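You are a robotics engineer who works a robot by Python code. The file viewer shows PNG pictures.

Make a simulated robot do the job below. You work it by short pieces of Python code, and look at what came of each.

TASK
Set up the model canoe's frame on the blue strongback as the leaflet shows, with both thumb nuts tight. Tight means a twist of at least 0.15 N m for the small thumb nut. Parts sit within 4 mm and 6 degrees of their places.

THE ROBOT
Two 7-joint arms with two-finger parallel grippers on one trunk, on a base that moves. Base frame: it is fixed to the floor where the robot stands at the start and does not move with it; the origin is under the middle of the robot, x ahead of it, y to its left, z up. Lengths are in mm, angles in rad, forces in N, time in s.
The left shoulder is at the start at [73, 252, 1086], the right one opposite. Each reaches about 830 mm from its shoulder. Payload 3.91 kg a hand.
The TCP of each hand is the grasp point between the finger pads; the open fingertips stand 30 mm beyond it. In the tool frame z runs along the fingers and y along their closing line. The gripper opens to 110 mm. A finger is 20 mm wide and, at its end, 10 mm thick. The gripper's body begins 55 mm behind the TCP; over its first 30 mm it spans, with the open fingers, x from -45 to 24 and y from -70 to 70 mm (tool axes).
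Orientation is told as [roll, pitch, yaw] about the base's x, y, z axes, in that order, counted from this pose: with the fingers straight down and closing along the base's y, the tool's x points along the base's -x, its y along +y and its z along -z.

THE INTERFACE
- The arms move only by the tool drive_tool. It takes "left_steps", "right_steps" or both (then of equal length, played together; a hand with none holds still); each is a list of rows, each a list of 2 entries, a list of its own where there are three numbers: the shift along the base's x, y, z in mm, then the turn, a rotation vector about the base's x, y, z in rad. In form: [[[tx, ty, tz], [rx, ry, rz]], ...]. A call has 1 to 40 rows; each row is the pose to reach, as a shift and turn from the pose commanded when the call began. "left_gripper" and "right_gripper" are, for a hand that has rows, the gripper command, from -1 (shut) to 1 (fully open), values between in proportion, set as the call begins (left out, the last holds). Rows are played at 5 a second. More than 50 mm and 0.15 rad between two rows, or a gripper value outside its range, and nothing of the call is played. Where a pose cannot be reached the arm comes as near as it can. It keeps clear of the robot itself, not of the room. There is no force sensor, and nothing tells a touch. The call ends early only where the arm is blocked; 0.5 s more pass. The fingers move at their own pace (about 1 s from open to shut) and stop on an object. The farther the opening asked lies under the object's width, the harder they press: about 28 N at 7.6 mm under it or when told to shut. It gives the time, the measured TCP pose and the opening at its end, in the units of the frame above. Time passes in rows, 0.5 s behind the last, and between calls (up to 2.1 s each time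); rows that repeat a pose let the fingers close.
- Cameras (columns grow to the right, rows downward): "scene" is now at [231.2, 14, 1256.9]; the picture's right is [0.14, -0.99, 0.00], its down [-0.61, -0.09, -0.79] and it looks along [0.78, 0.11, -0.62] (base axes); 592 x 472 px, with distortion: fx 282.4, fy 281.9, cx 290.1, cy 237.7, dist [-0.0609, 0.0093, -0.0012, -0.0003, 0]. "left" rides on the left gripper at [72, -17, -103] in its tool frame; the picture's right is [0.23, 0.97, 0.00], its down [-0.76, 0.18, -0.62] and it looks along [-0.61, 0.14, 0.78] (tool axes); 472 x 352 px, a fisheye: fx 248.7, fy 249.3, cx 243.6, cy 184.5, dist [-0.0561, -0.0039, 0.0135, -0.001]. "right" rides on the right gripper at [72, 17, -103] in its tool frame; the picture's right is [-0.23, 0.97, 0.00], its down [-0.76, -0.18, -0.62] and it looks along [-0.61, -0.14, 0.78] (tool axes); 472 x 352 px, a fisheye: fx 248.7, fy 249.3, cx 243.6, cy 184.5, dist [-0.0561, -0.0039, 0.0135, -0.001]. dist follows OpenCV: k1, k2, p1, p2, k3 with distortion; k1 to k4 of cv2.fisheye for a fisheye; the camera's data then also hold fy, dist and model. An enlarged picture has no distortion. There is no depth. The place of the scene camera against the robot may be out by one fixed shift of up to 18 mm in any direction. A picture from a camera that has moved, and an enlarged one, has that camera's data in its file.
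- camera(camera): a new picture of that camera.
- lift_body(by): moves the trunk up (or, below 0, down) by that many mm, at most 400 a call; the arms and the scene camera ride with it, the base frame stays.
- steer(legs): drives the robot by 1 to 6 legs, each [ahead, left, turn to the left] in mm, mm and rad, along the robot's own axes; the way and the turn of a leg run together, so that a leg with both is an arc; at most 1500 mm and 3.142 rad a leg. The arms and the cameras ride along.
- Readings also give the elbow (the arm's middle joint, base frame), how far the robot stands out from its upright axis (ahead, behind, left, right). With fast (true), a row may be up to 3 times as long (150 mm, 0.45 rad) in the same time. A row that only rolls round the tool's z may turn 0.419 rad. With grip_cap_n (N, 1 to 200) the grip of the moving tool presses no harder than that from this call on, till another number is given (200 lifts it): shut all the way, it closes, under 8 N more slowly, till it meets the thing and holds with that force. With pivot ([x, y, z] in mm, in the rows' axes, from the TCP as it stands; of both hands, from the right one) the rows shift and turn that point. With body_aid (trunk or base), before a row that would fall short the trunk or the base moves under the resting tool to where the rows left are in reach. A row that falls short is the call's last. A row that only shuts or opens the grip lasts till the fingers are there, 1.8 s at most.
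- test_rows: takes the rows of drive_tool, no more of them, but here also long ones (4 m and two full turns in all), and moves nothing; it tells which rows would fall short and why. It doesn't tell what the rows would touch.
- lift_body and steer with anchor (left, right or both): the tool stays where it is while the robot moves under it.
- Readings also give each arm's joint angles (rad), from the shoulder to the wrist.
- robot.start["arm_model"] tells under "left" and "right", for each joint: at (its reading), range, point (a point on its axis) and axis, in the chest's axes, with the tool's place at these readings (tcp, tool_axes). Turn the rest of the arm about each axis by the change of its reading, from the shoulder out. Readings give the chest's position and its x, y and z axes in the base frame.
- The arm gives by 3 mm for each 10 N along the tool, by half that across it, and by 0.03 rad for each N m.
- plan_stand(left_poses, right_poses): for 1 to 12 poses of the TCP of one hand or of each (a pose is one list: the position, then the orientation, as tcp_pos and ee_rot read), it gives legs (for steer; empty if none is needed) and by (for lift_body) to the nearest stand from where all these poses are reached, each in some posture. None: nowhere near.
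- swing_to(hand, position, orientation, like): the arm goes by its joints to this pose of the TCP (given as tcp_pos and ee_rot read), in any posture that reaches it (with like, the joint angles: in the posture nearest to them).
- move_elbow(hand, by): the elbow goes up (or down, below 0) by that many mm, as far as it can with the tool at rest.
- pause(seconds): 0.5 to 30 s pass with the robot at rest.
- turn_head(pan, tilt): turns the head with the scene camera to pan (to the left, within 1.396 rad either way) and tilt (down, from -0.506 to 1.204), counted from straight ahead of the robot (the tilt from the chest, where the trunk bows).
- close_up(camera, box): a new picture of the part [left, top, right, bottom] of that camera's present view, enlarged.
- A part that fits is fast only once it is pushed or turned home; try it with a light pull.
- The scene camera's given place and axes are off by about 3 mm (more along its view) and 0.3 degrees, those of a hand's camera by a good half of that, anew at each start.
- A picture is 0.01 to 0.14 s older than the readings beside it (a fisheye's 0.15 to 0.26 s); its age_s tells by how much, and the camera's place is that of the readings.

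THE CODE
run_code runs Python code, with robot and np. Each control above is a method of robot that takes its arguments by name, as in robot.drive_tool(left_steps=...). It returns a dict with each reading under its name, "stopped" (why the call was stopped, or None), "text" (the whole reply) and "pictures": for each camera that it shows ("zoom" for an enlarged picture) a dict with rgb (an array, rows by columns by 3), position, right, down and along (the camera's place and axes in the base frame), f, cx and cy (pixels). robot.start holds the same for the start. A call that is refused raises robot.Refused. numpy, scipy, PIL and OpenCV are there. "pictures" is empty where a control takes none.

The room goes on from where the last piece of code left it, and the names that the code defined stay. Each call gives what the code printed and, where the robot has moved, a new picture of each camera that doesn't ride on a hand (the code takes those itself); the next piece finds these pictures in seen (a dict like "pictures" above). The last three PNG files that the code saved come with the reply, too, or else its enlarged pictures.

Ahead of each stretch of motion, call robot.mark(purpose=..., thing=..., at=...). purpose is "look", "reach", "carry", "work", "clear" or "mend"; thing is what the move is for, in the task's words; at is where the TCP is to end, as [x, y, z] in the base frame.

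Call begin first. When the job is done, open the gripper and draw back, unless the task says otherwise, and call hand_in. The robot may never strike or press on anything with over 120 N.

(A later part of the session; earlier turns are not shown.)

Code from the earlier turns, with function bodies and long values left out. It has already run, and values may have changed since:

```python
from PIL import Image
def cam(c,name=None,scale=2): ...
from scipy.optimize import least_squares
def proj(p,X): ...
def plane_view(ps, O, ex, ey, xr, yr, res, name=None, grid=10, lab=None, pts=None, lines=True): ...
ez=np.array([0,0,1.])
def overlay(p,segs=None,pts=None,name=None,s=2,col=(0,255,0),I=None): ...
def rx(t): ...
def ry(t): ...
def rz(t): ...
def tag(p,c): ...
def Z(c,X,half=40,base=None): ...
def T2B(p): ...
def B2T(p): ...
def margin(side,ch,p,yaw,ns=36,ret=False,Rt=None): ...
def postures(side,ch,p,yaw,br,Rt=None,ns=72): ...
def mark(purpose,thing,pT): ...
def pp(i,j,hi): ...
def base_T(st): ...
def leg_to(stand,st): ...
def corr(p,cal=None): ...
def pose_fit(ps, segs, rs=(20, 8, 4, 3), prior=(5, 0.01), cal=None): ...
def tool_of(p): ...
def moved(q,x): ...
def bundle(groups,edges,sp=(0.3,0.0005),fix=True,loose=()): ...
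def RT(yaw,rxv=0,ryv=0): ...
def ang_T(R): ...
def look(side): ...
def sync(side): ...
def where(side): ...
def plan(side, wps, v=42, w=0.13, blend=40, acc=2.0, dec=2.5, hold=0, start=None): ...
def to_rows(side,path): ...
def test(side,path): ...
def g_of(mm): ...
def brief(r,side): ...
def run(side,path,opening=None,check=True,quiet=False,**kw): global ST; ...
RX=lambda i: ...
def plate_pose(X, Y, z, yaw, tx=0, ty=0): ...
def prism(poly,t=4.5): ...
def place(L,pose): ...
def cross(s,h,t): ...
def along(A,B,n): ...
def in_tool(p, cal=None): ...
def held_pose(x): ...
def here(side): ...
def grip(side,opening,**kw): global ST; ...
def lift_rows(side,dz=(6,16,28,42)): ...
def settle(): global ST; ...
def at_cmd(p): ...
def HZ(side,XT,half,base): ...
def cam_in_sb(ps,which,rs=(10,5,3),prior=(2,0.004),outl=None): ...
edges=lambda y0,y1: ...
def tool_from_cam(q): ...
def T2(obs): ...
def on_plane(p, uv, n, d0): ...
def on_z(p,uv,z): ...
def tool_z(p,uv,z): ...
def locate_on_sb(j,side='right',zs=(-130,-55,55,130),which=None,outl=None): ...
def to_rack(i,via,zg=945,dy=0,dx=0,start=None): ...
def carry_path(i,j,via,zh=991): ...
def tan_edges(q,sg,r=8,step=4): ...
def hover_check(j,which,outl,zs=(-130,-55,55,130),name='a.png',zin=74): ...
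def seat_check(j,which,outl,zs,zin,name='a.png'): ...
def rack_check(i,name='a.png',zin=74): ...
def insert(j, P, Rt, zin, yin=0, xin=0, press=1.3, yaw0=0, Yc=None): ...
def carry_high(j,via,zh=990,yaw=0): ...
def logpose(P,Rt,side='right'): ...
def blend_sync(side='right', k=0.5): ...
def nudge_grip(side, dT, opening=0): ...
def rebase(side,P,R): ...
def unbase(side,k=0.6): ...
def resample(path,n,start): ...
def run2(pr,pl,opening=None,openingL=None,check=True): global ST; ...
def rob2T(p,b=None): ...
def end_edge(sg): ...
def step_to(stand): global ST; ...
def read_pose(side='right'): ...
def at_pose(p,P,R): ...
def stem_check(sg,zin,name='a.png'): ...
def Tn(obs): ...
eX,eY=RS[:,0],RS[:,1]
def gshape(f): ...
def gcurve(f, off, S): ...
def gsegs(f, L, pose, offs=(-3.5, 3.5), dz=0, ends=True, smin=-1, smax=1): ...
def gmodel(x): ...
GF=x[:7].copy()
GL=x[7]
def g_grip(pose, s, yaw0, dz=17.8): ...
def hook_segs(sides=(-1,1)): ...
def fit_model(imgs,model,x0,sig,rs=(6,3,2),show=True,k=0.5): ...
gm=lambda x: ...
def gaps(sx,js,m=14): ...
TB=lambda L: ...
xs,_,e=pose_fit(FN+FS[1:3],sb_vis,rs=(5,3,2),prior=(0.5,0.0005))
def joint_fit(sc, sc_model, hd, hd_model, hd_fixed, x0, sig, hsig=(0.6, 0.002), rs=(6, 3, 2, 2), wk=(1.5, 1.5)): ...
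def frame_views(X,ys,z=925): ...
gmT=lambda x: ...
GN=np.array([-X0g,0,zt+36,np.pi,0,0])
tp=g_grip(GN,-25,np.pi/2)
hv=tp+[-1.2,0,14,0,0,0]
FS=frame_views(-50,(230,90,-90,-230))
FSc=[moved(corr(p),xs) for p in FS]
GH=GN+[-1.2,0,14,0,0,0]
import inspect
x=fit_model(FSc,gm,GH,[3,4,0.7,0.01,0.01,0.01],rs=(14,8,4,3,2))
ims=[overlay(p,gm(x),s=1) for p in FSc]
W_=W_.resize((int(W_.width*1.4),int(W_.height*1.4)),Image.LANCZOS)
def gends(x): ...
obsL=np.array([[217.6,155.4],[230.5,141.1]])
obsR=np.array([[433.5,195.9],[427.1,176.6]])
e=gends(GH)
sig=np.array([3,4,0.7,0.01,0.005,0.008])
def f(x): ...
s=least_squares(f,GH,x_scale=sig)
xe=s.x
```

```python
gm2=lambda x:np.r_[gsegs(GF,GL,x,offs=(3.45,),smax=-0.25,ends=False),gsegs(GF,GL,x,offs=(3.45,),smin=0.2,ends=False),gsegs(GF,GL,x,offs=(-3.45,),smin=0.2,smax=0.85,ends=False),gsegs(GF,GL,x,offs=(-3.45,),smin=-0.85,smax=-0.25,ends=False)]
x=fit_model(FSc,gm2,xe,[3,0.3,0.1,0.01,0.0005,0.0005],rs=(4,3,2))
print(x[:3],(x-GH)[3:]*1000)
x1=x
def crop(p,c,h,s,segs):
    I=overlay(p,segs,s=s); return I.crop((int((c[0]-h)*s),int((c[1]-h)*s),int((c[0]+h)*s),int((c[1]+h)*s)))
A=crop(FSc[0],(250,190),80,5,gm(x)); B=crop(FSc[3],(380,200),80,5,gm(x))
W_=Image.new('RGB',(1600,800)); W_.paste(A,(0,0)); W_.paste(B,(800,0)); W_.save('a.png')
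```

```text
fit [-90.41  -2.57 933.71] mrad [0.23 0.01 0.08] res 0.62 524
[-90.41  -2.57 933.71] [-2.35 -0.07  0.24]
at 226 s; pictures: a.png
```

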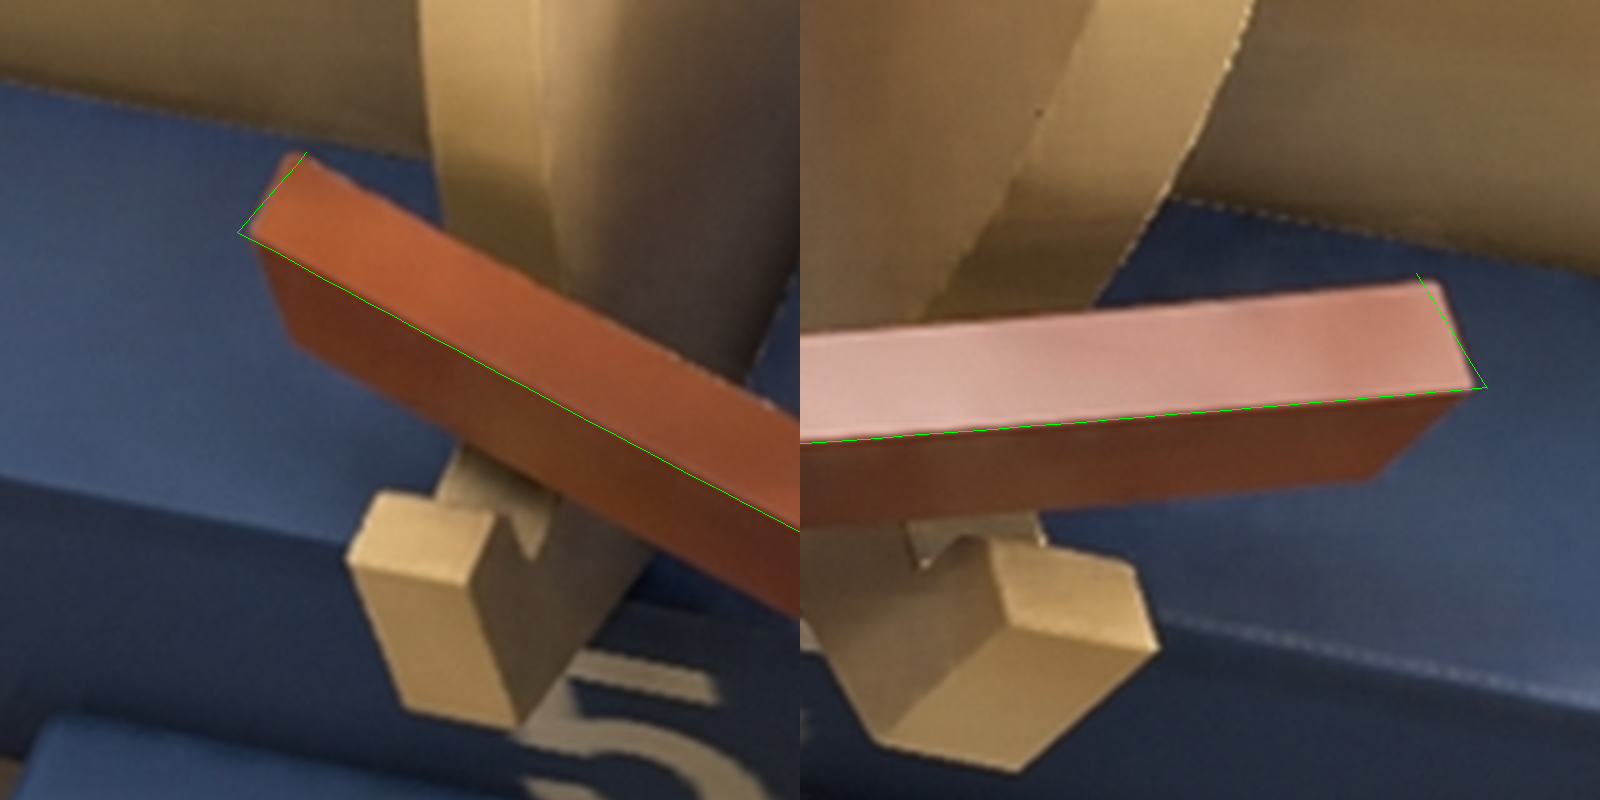

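```python
b=tag(cam('right'),'right')
P0,R0_=read_pose('right')
print(B2T(P0),ang_T(R0_))
hs=[at_pose(Z('right',T2B([-88,y,915]),45,b),P0,R0_) for y in (-25,60)]
gmT2=lambda x:np.r_[gsegs(GF,GL,x,offs=(-3.45,3.45),smax=-0.0,ends=False),gsegs(GF,GL,x,offs=(-3.45,3.45),smin=0.15,ends=False)]
ims=[overlay(corr(p),np.r_[gmT2(x1),hook_segs((-1,))],s=1) for p in hs]
W_=Image.new('RGB',(ims[0].width*2,ims[0].height))
for k,i in enumerate(ims): W_.paste(i,(k*i.width,0))
W_=W_.resize((int(W_.width*1.7),int(W_.height*1.7)),Image.LANCZOS); W_.save('a.png')
overlay(corr(at_pose(b,P0,R0_)),np.r_[gmT2(x1),hook_segs((-1,))],s=3,name='b.png')
```

```text
[-88.29  24.6  952.26] [-1.68 -0.    0.  ]
at 226 s; pictures: a.png, b.png
```

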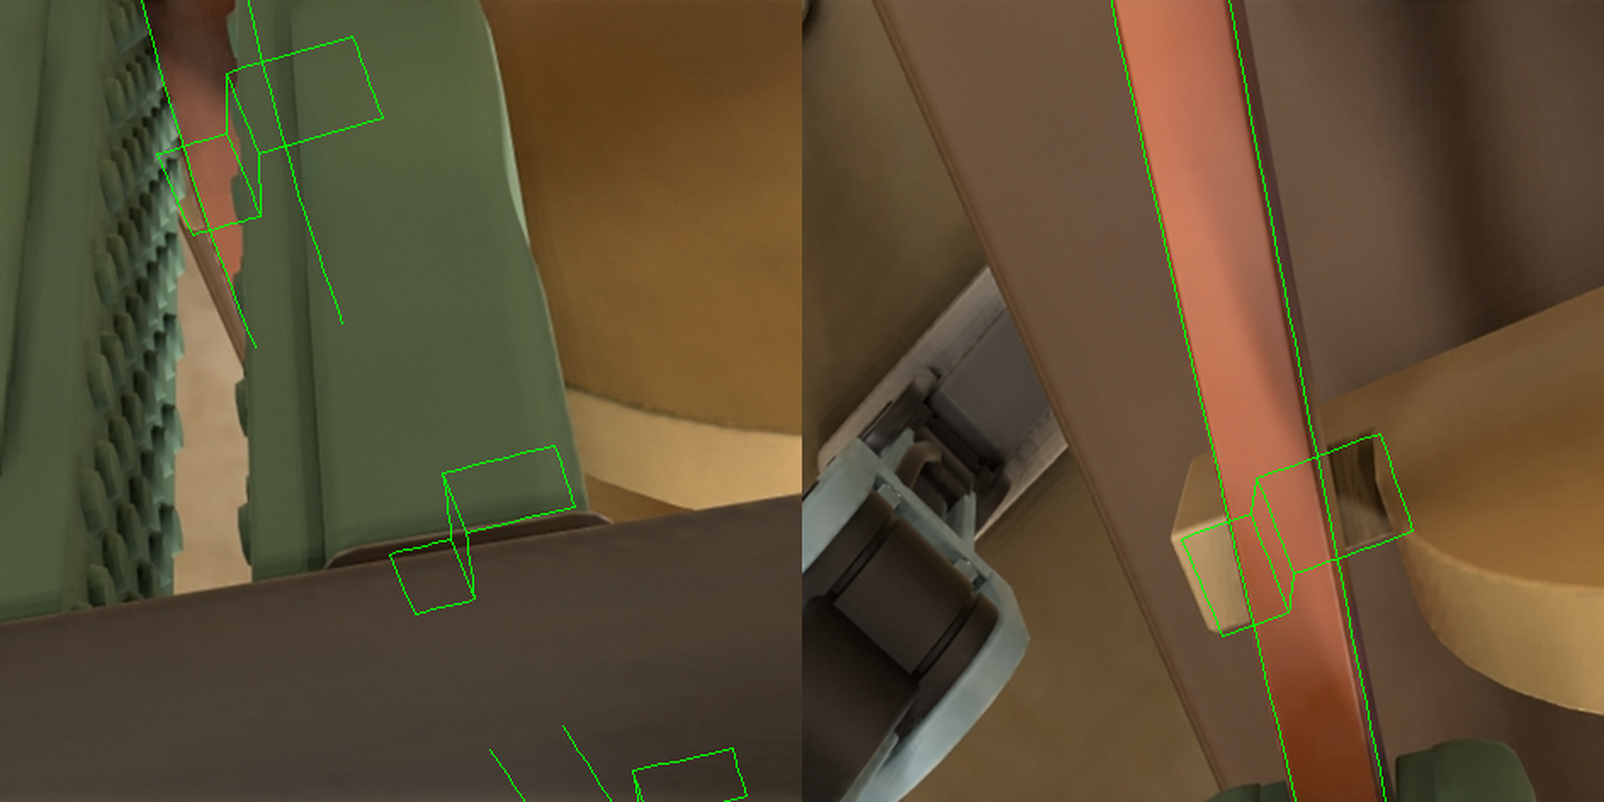

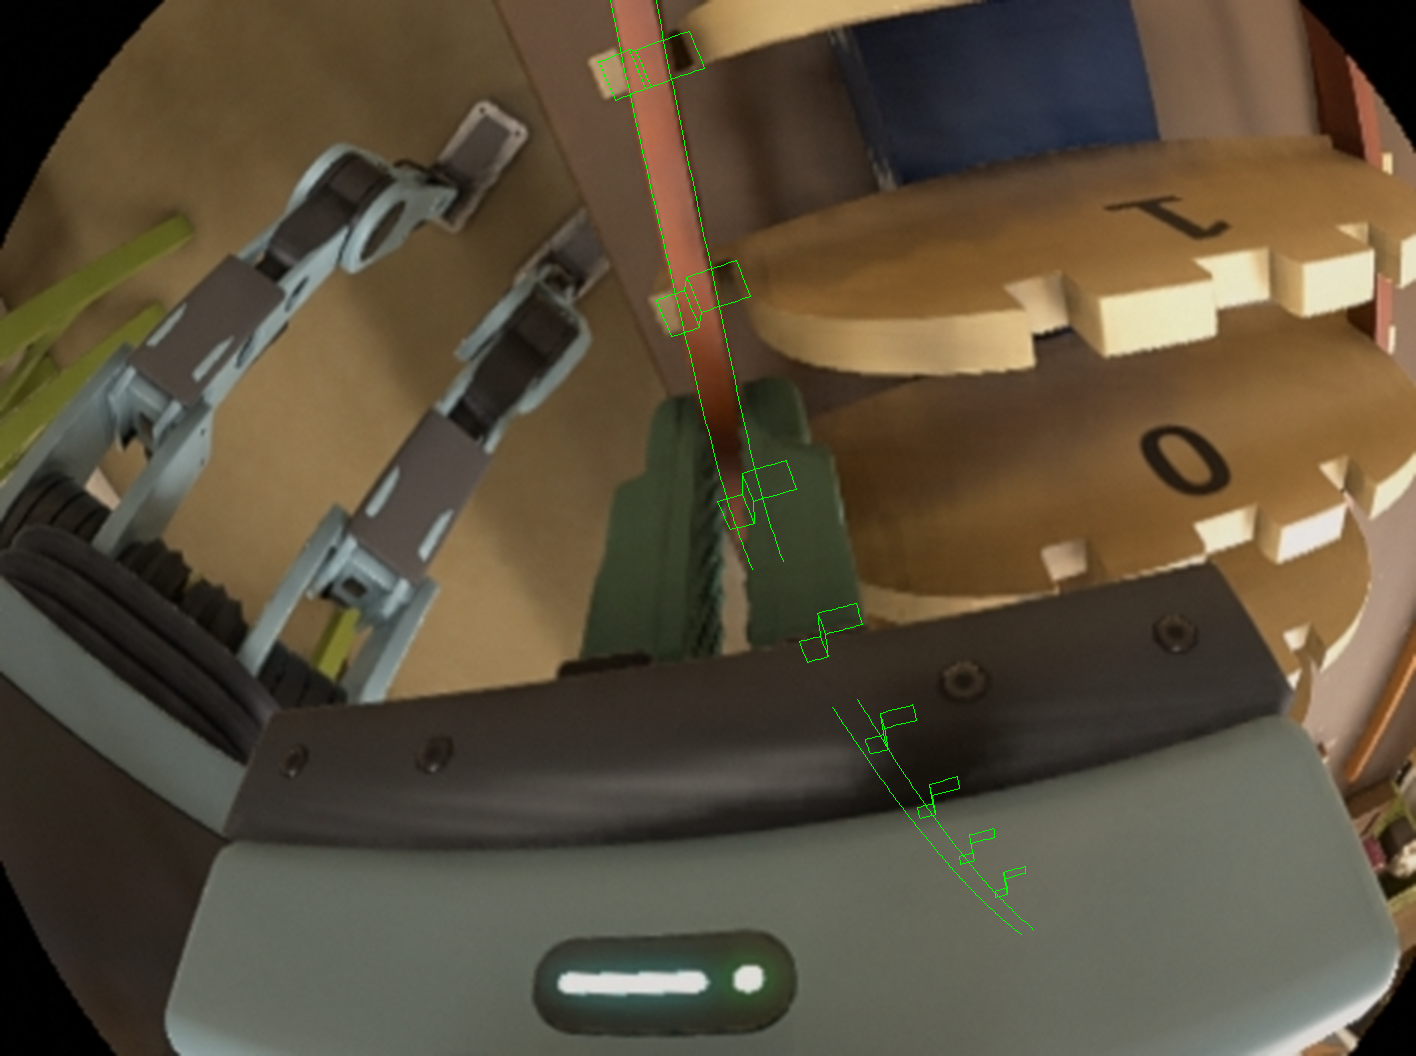

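```python
c0=here('right')
c1=c0+np.array([1.7,2.5,-3.5,0.0025,0,0])
mark('carry','near gunwale',c1[:3]+[0,0,-11])
run('right',[c0+(c1-c0)*np.array([0.7,0.7,0.4,0.7,1,1]),c1])
settle()
FS=frame_views(-70,(230,90,-90,-230)); FSc=[moved(corr(p),xs) for p in FS]
xp=x1+np.array([1.7,2.5,-3.5,0.0025,0,0])
x2=fit_model(FSc,gm2,xp,[3,0.3,0.1,0.01,0.0005,0.0005],rs=(6,4,3,2))
print(x2[:3],(x2-GH)[3:]*1000)
A=crop(FSc[0],(270,210),110,4,gm(x2)); B=crop(FSc[3],(360,220),110,4,gm(x2))
W_=Image.new('RGB',(1760,880)); W_.paste(A,(0,0)); W_.paste(B,(880,0)); W_.save('a.png')
b=tag(cam('right'),'right'); P0,R0_=read_pose('right'); print(B2T(P0),ang_T(R0_))
h=at_pose(Z('right',T2B([-88,70,915]),45,b),P0,R0_)
overlay(corr(h),np.r_[gmT2(x2),hook_segs((-1,))],s=2,name='b.png')
```

```text
t 227.0 stopped None | tcp [-86.98  27.28 948.5 ] open 6.5 | q [ 1.47  0.64 -1.65  2.2   1.25 -1.51 -2.57] elbow [  26. -261. 1166.] chest z 1251.6
fit [-88.55   0.28 930.17] mrad [-2.82 -0.    0.06] res 0.7 521
[-88.55   0.28 930.17] [-2.67 -0.07  0.3 ]
[-87.04  26.43 948.79] [-1.68 -0.    0.  ]
at 227 s; pictures: scene, a.png, b.png
```

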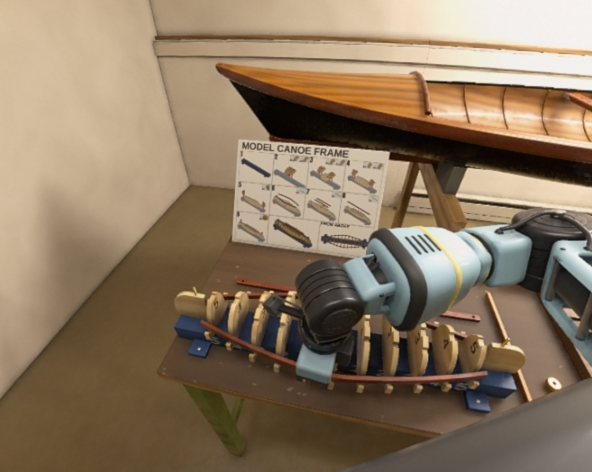

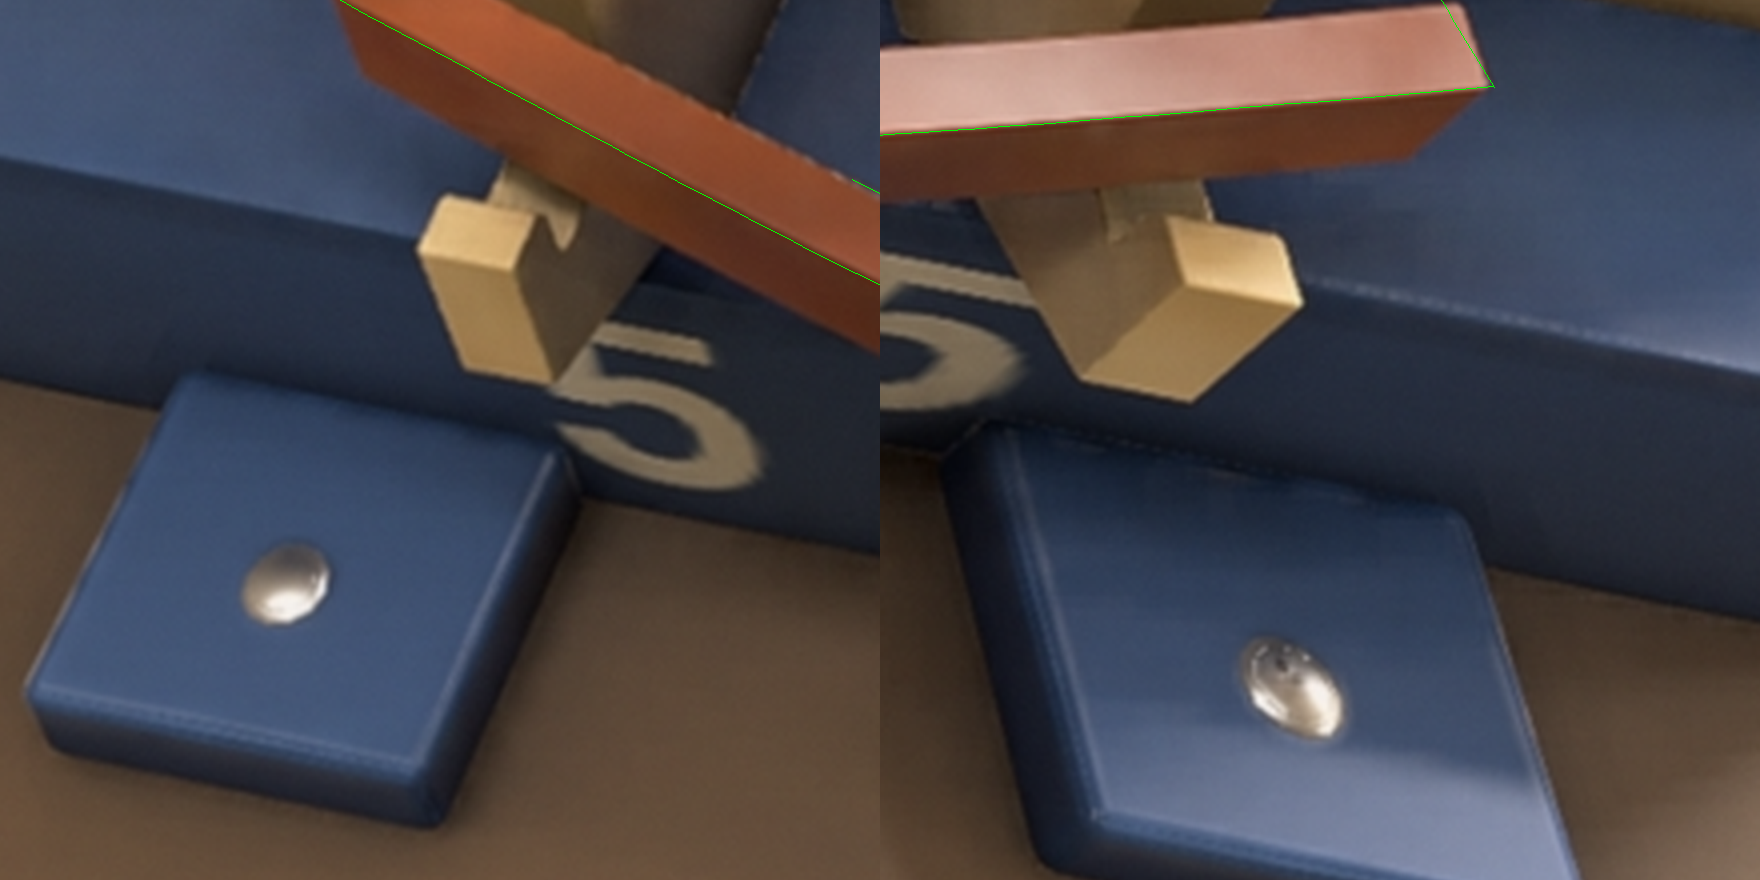

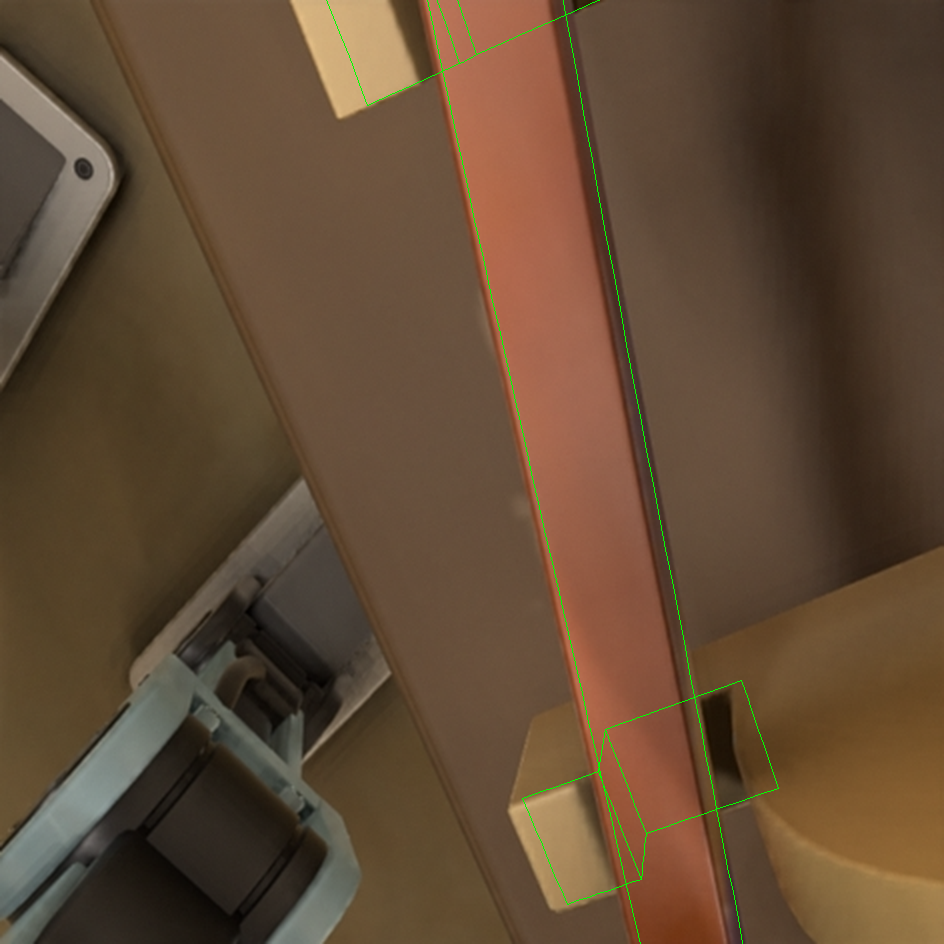

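```python
c0=here('right')
c1=c0+np.array([0.2,-0.2,-11.2,0.001,0,0])
mark('carry','near gunwale',c1[:3])
run('right',[c0+np.array([0.2,-0.2,dz,0.001,0,0]) for dz in (-1,-3.5,-6.5,-9.5,-11.2)])
settle()
FS=frame_views(-70,(230,90,-90,-230)); FSc=[moved(corr(p),xs) for p in FS]
xp=np.array(GN,float)
x3=fit_model(FSc,gm2,xp,[3,0.3,0.1,0.01,0.0005,0.0005],rs=(6,4,3,2))
print(x3[:3],(x3-GN)[3:]*1000)
ims=[overlay(p,gm(x3),s=1) for p in FSc]
W_=Image.new('RGB',(ims[0].width*2,ims[0].height*2))
for k,i in enumerate(ims): W_.paste(i,((k%2)*i.width,(k//2)*i.height))
W_=W_.resize((int(W_.width*1.5),int(W_.height*1.5)),Image.LANCZOS); W_.save('a.png')
b=tag(cam('right'),'right'); P0,R0_=read_pose('right'); print(B2T(P0),np.array(ang_T(R0_))*1000,here('right'))
h=at_pose(Z('right',T2B([-88,70,915]),45,b),P0,R0_)
overlay(corr(h),np.r_[gmT2(x3),hook_segs((-1,))],s=2,name='b.png')
```

```text
t 228.6 stopped None | tcp [-87.06  27.09 937.2 ] open 6.5 | q [ 1.46  0.64 -1.66  2.19  1.22 -1.49 -2.58] elbow [  24. -258. 1163.] chest z 1251.7
fit [-88.21   0.8  919.9 ] mrad [ 3.24 -0.    0.03] res 0.58 506
[-88.21   0.8  919.9 ] [ 3.24 -0.    0.03]
[-86.88  27.1  937.28] [-1671.79     4.04     2.05] [-85.82  27.3  937.03   4.6   -0.     0.  ]
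at 229 s; pictures: scene, a.png, b.png
```

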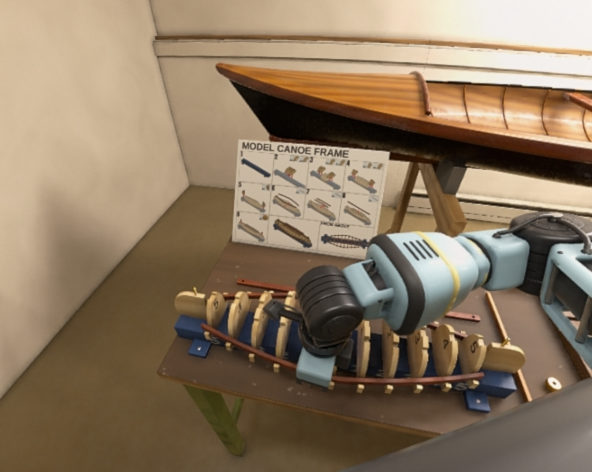

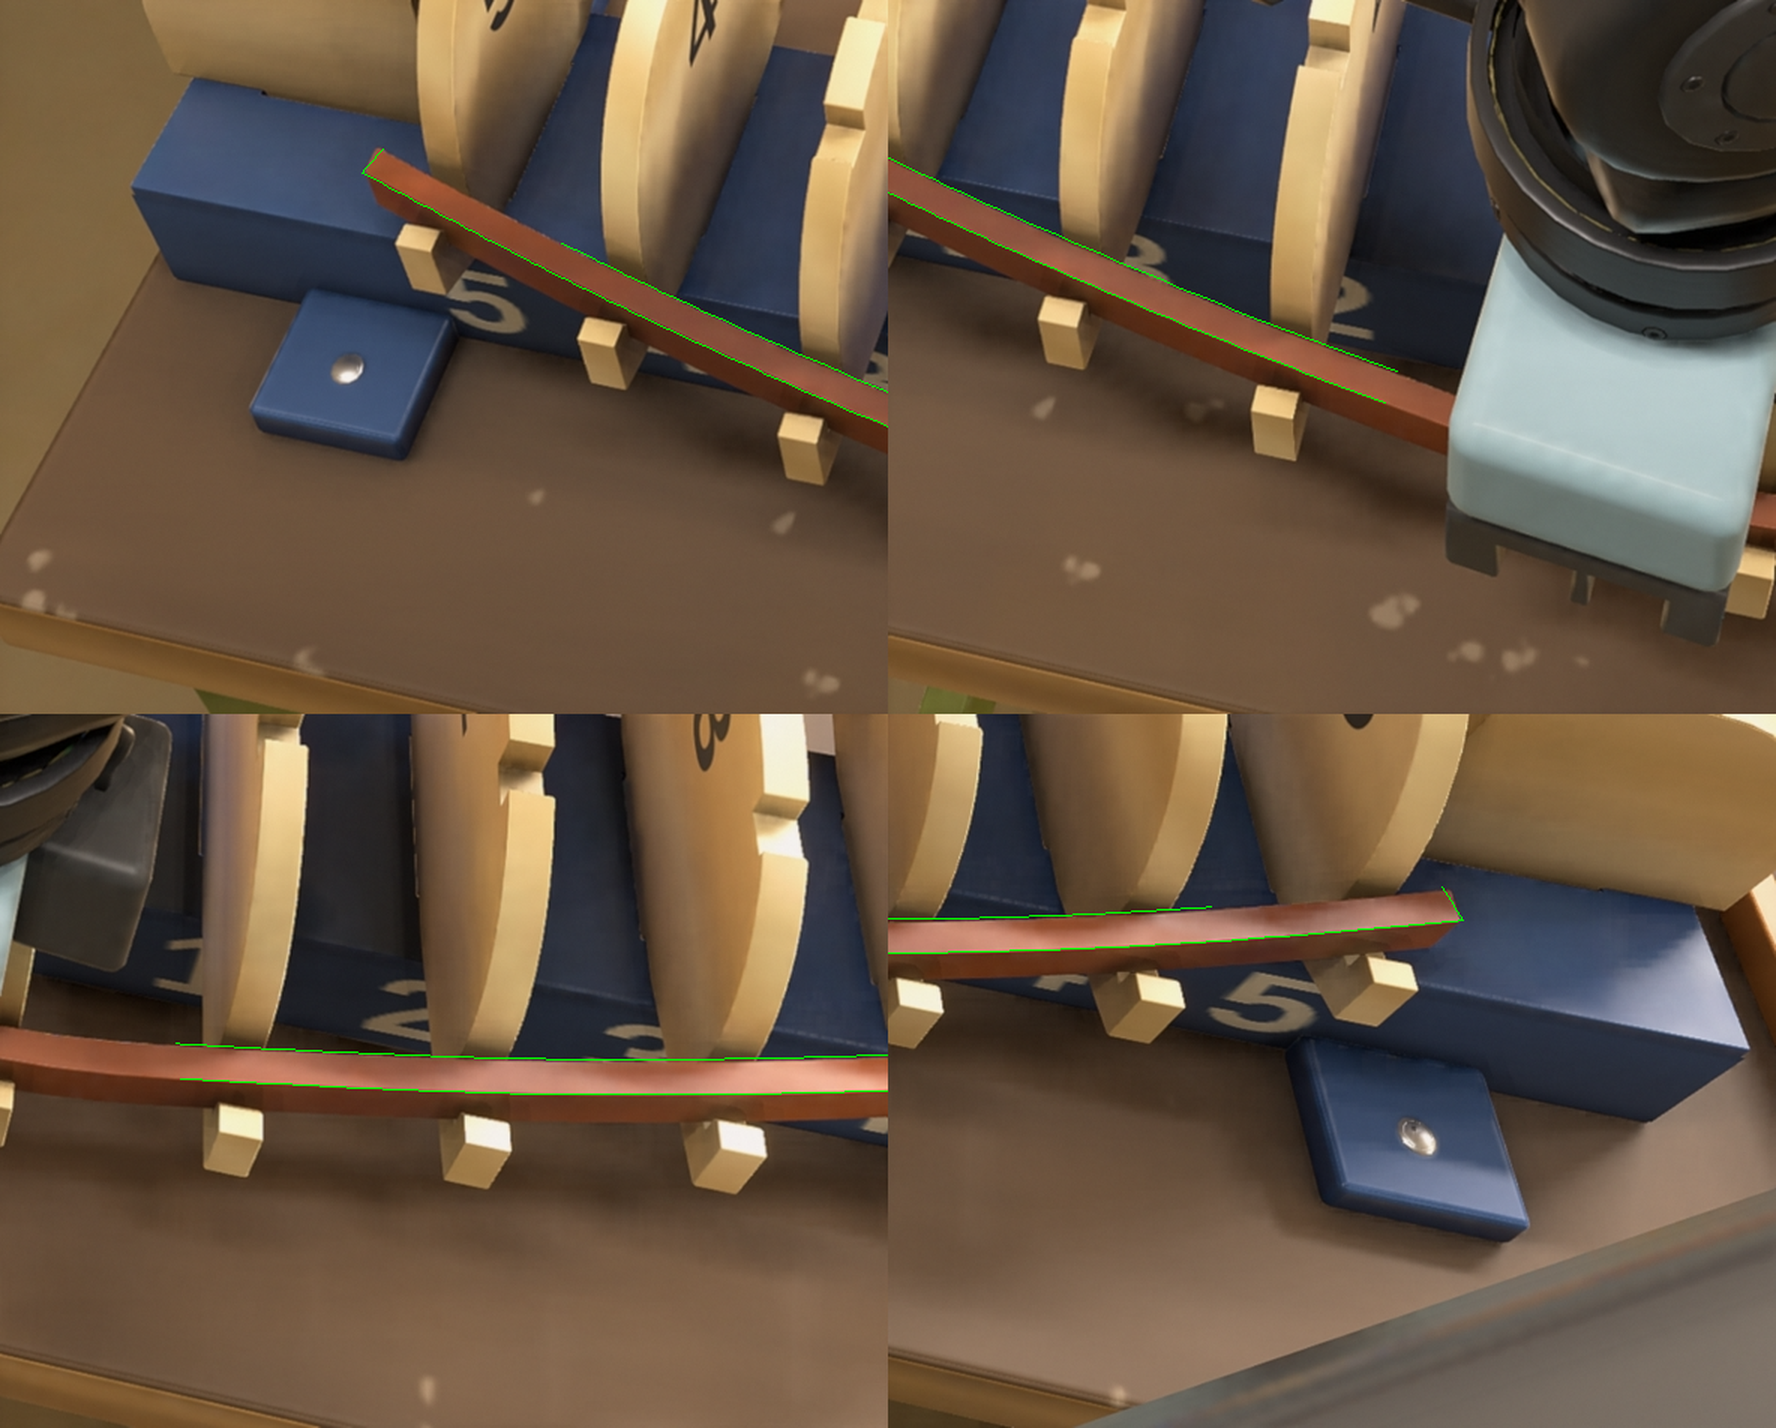

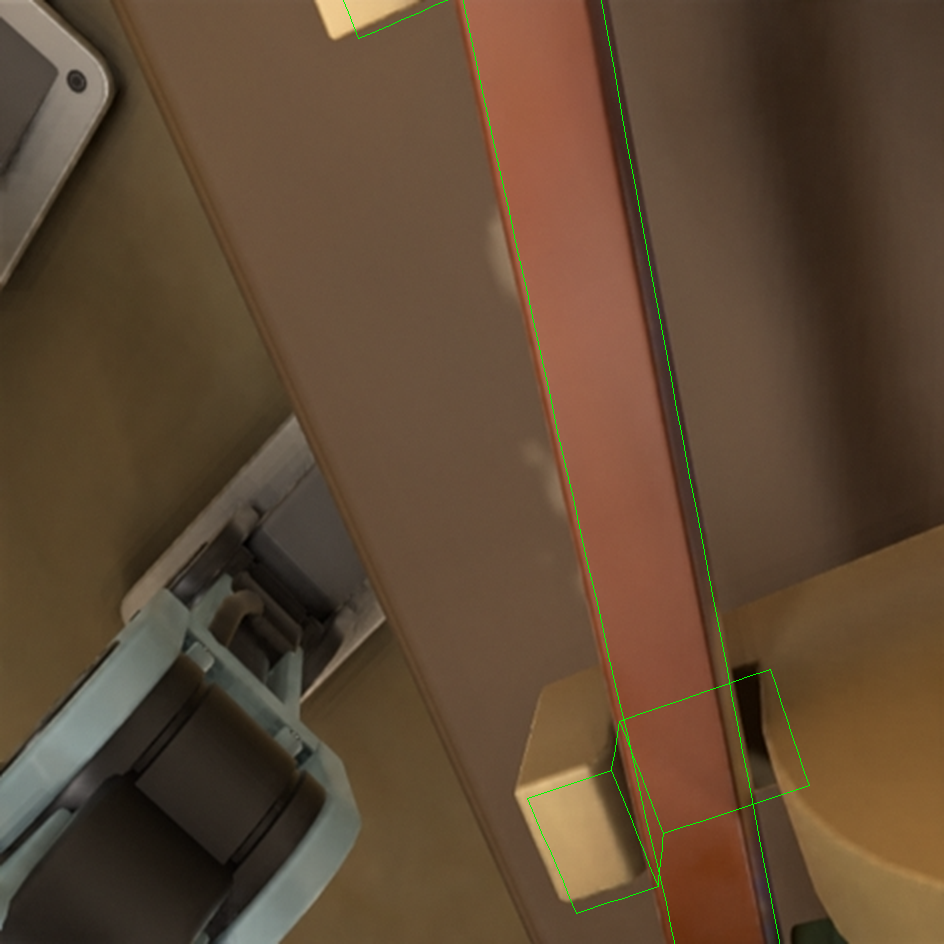

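```python
S=tag(cam('scene'),'scene')
zl=robot.close_up(camera='scene',box=[228,135,396,265])['pictures']['zoom']
Image.fromarray(zl['rgb']).resize((1776,int(1776*zl['rgb'].shape[0]/zl['rgb'].shape[1])),Image.LANCZOS).save('a.png')
za=robot.close_up(camera='scene',box=[260,183,345,250])['pictures']['zoom']
zb=robot.close_up(camera='scene',box=[305,187,390,255])['pictures']['zoom']
W_=Image.new('RGB',(1184,476)); W_.paste(Image.fromarray(za['rgb']),(0,0)); W_.paste(Image.fromarray(zb['rgb']),(592,0)); W_.resize((1894,762),Image.LANCZOS).save('b.png')
```

```text
at 229 s; pictures: a.png, b.png
```

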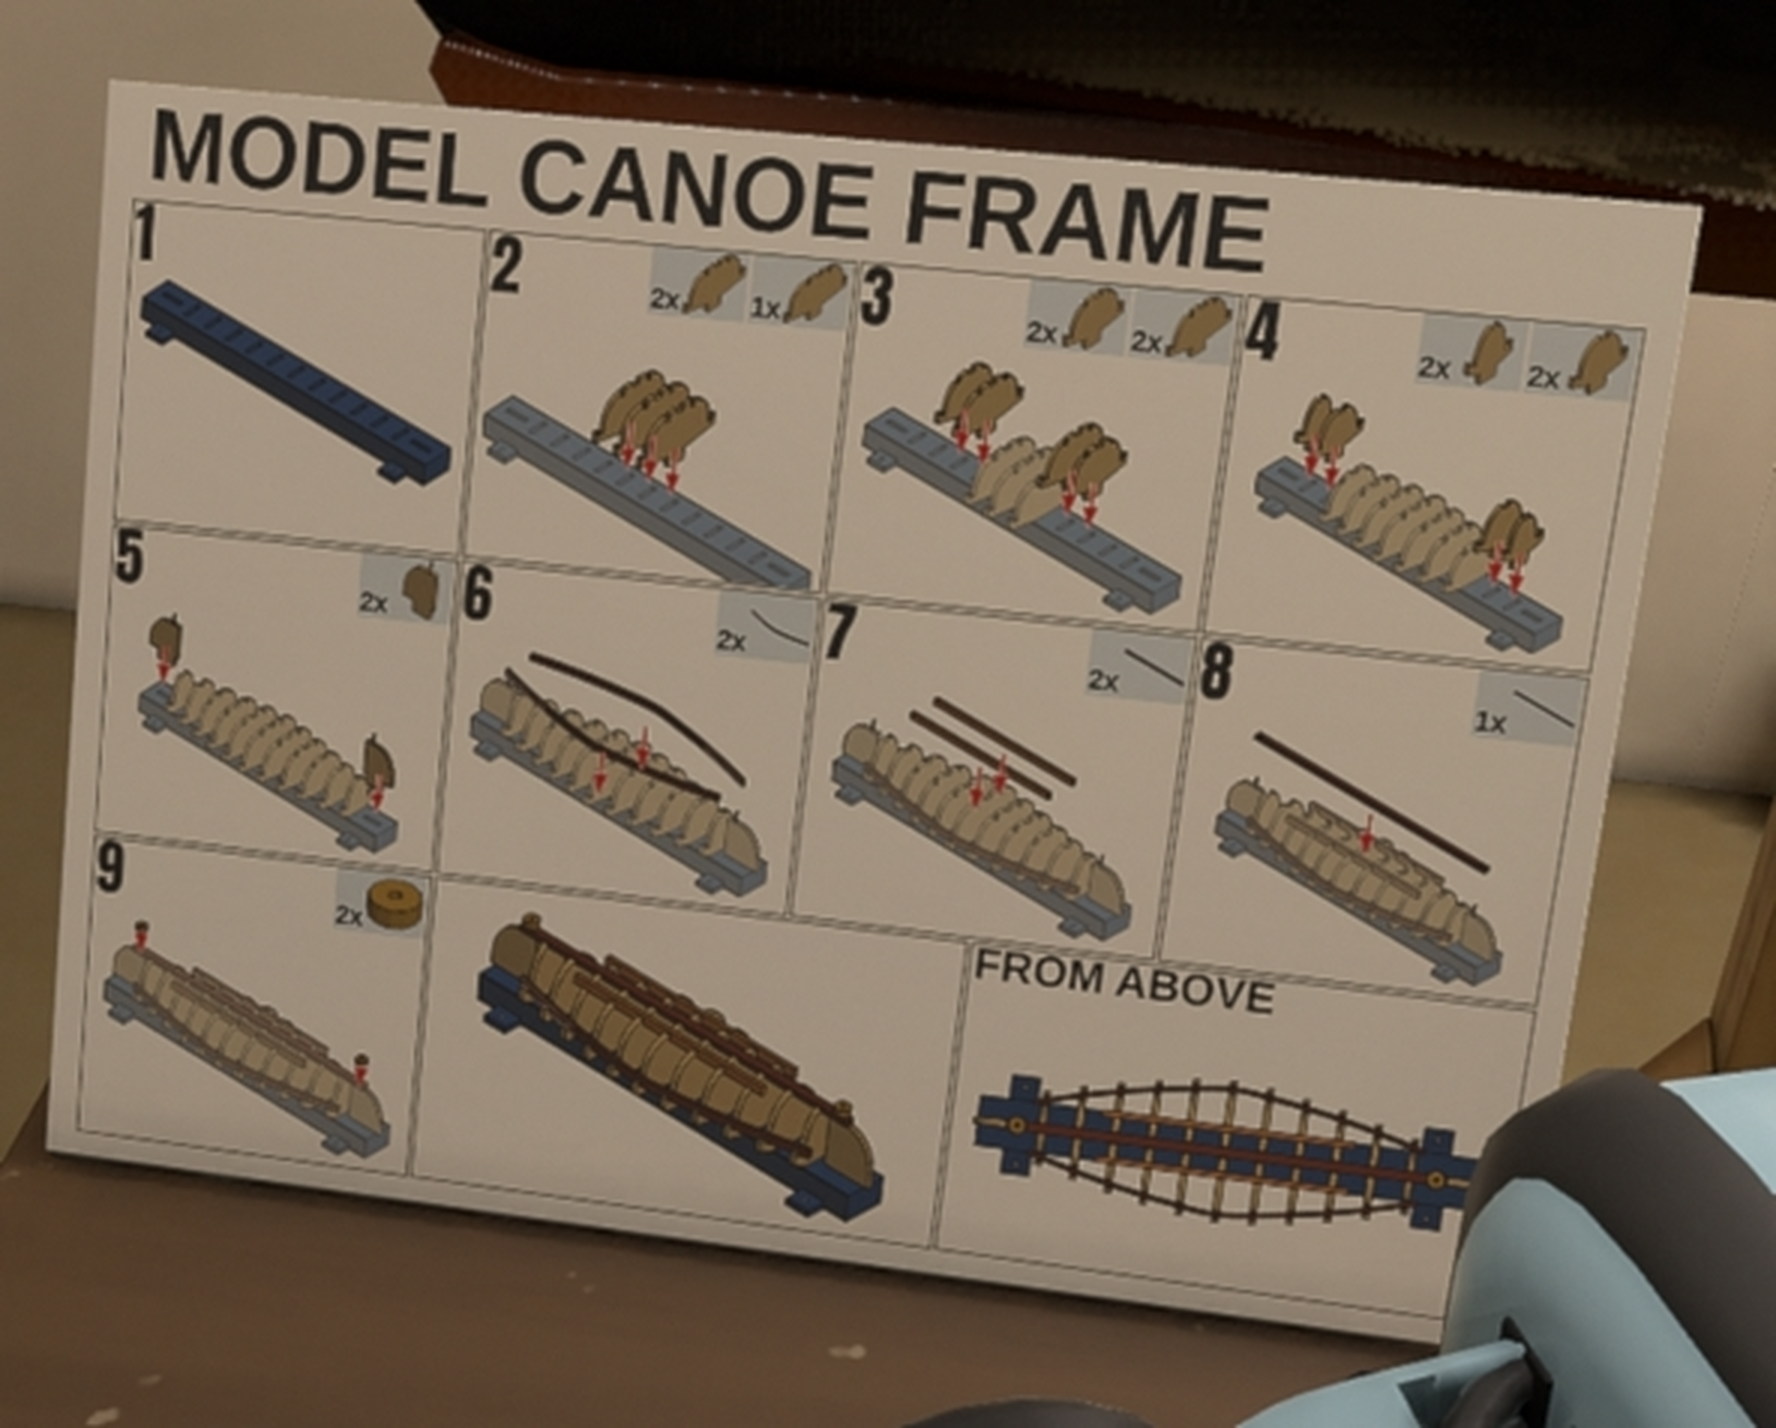

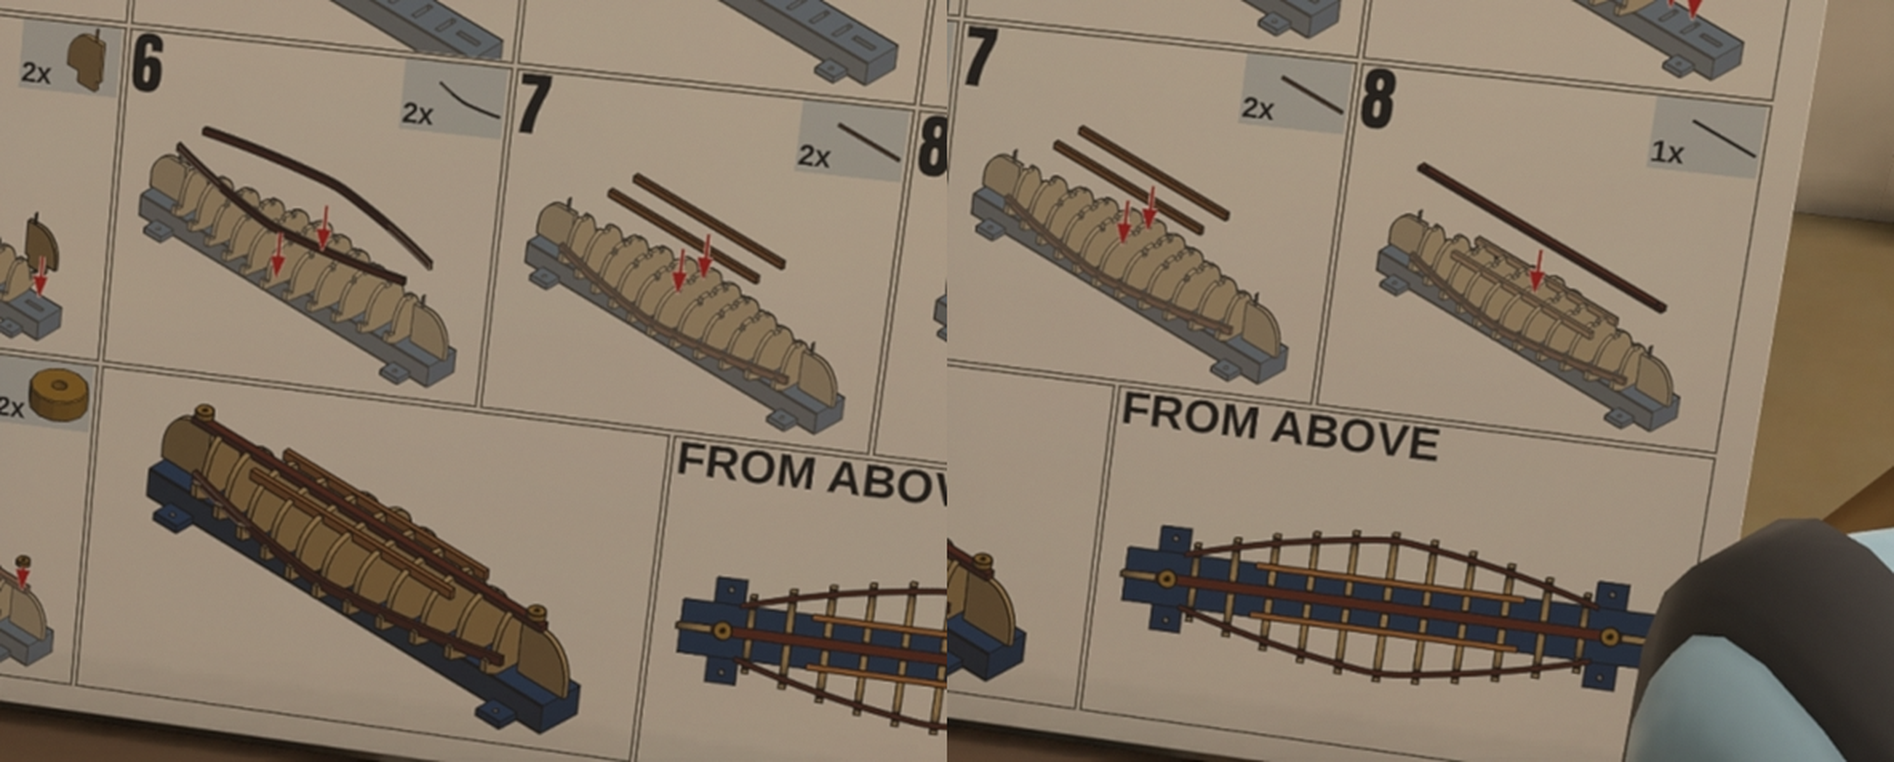

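```python
S=tag(cam('scene'),'scene')
SZ=[moved(corr(Z('scene',T2B([X,-385,845]),40,S)),xs) for X in (-80,60,200)]
W_=Image.new('RGB',(592*3,476))
for k,p in enumerate(SZ): W_.paste(Image.fromarray(p['rgb']),(592*k,0))
W_.save('a.png')
plane_view(SZ,T2B([0,0,851]),-eY,eX,(330,480),(-130,270),0.3,'b.png',grid=10,lab=20,lines=False);
print(B2T(SZ[0]['position']))
```

```text
[-301.58   28.5  1418.22]
at 229 s; pictures: a.png, b.png
```

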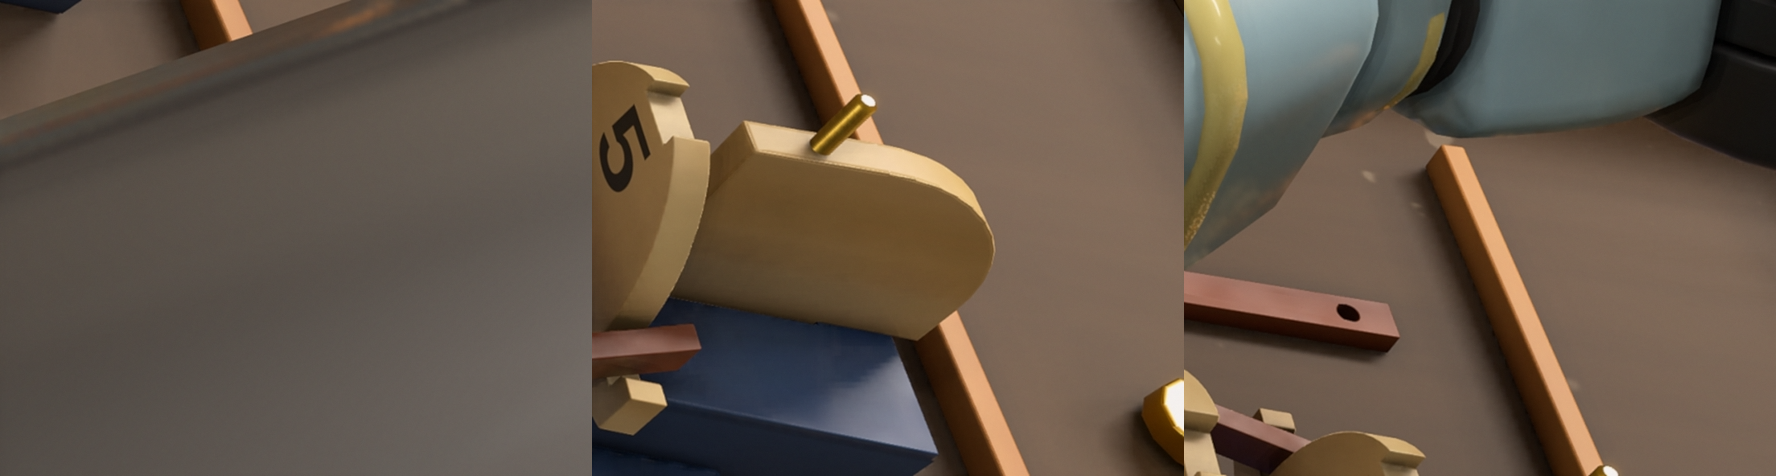

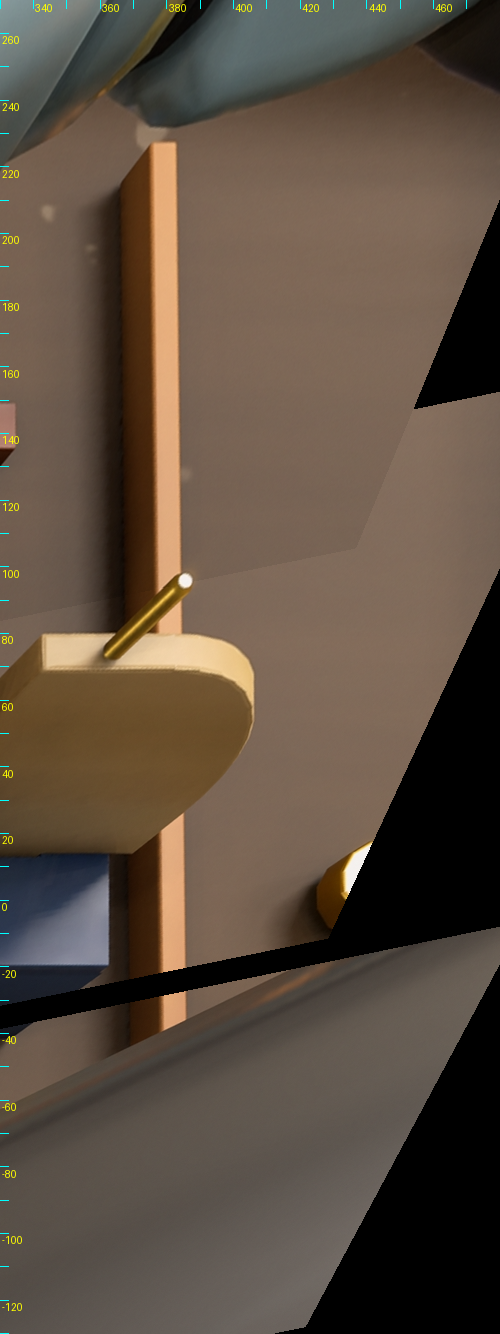

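```python
def box_segs(x,L,w,hh,which):
    # x: X,Y,z(top),yaw,rx,ry ; long axis = local y at yaw 0
    R=rx(x[4])@ry(x[5])@rz(x[3]); out=[]
    for (a,b_) in which:
        A=np.array([a[0]*w/2,a[1]*L/2,-a[2]*hh]); B=np.array([b_[0]*w/2,b_[1]*L/2,-b_[2]*hh])
        out.append((A@R.T+x[:3],B@R.T+x[:3]))
    return T2B(np.array(out).reshape(-1,3)).reshape(-1,2,3)
# stringer 2: yaw -90deg: local y -> +X, local x -> -Y
wh=[((s_,a,0),(s_,b_,0)) for s_ in (-1,1) for a,b_ in ((0.35,1),(-0.5,-0.27))]+[((-1,0.35,1),(-1,1,1)),((-1,1,0),(1,1,0)),((-1,1,0),(-1,1,1))]
def m2(x): 
    L=340; return box_segs(np.array([x[0],x[1],839.4+x[2],x[3],0,0]),L,x[4],x[2],wh)
x0=np.array([57,-380.6,12,-np.pi/2+0.011,7,0])
x=fit_model(SZ[1:],m2,x0,[5,3,2,0.02,1,1e-6],rs=(6,3,2)); print(x, (x[3]+np.pi/2)*1000)
xs2=x
ims=[overlay(p,m2(x),s=2) for p in SZ[1:]]
W_=Image.new('RGB',(ims[0].width*2,ims[0].height))
for k,i in enumerate(ims): W_.paste(i,(k*i.width,0))
W_.save('a.png')
# notch faces
rows=[]
for j,fy in ((3,150-4.3),(-3,-150+4.3),(-2,-100+4.3)):
    p=moved(corr(Z('scene',T2B([0,fy,962]),24,S)),xs)
    plane_view(p,T2B([0,fy,0]),eX,ez,(-55,55),(945,980),0.07,'t.png',grid=5,lab=5); rows.append(Image.open('t.png').copy())
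W_=Image.new('RGB',(rows[0].width,rows[0].height*3))
for k,i in enumerate(rows): W_.paste(i,(0,k*i.height))
W_.save('b.png')
b=tag(cam('right'),'right'); P0,R0_=read_pose('right'); rows=[]
for fy in (54.3,4.3):
    ps=[corr(at_pose(Z('right',T2B([X,fy,962]),45,b),P0,R0_)) for X in (30,-30)]
    plane_view(ps,T2B([0,fy,0]),eX,ez,(-55,55),(945,980),0.07,'t.png',grid=5,lab=5); rows.append(Image.open('t.png').copy())
W_=Image.new('RGB',(rows[0].width,rows[0].height*2))
for k,i in enumerate(rows): W_.paste(i,(0,k*i.height))
W_.save('c.png'); import os; os.remove('t.png')
```

```text
fit [  55.8  -379.67   13.6 ] mrad [  1.15 -88.61   0.  ] res 0.24 195
[  55.8  -379.67   13.6    -1.56    6.91    0.  ] 12.154061794515947
at 229 s; pictures: b.png, c.png
```

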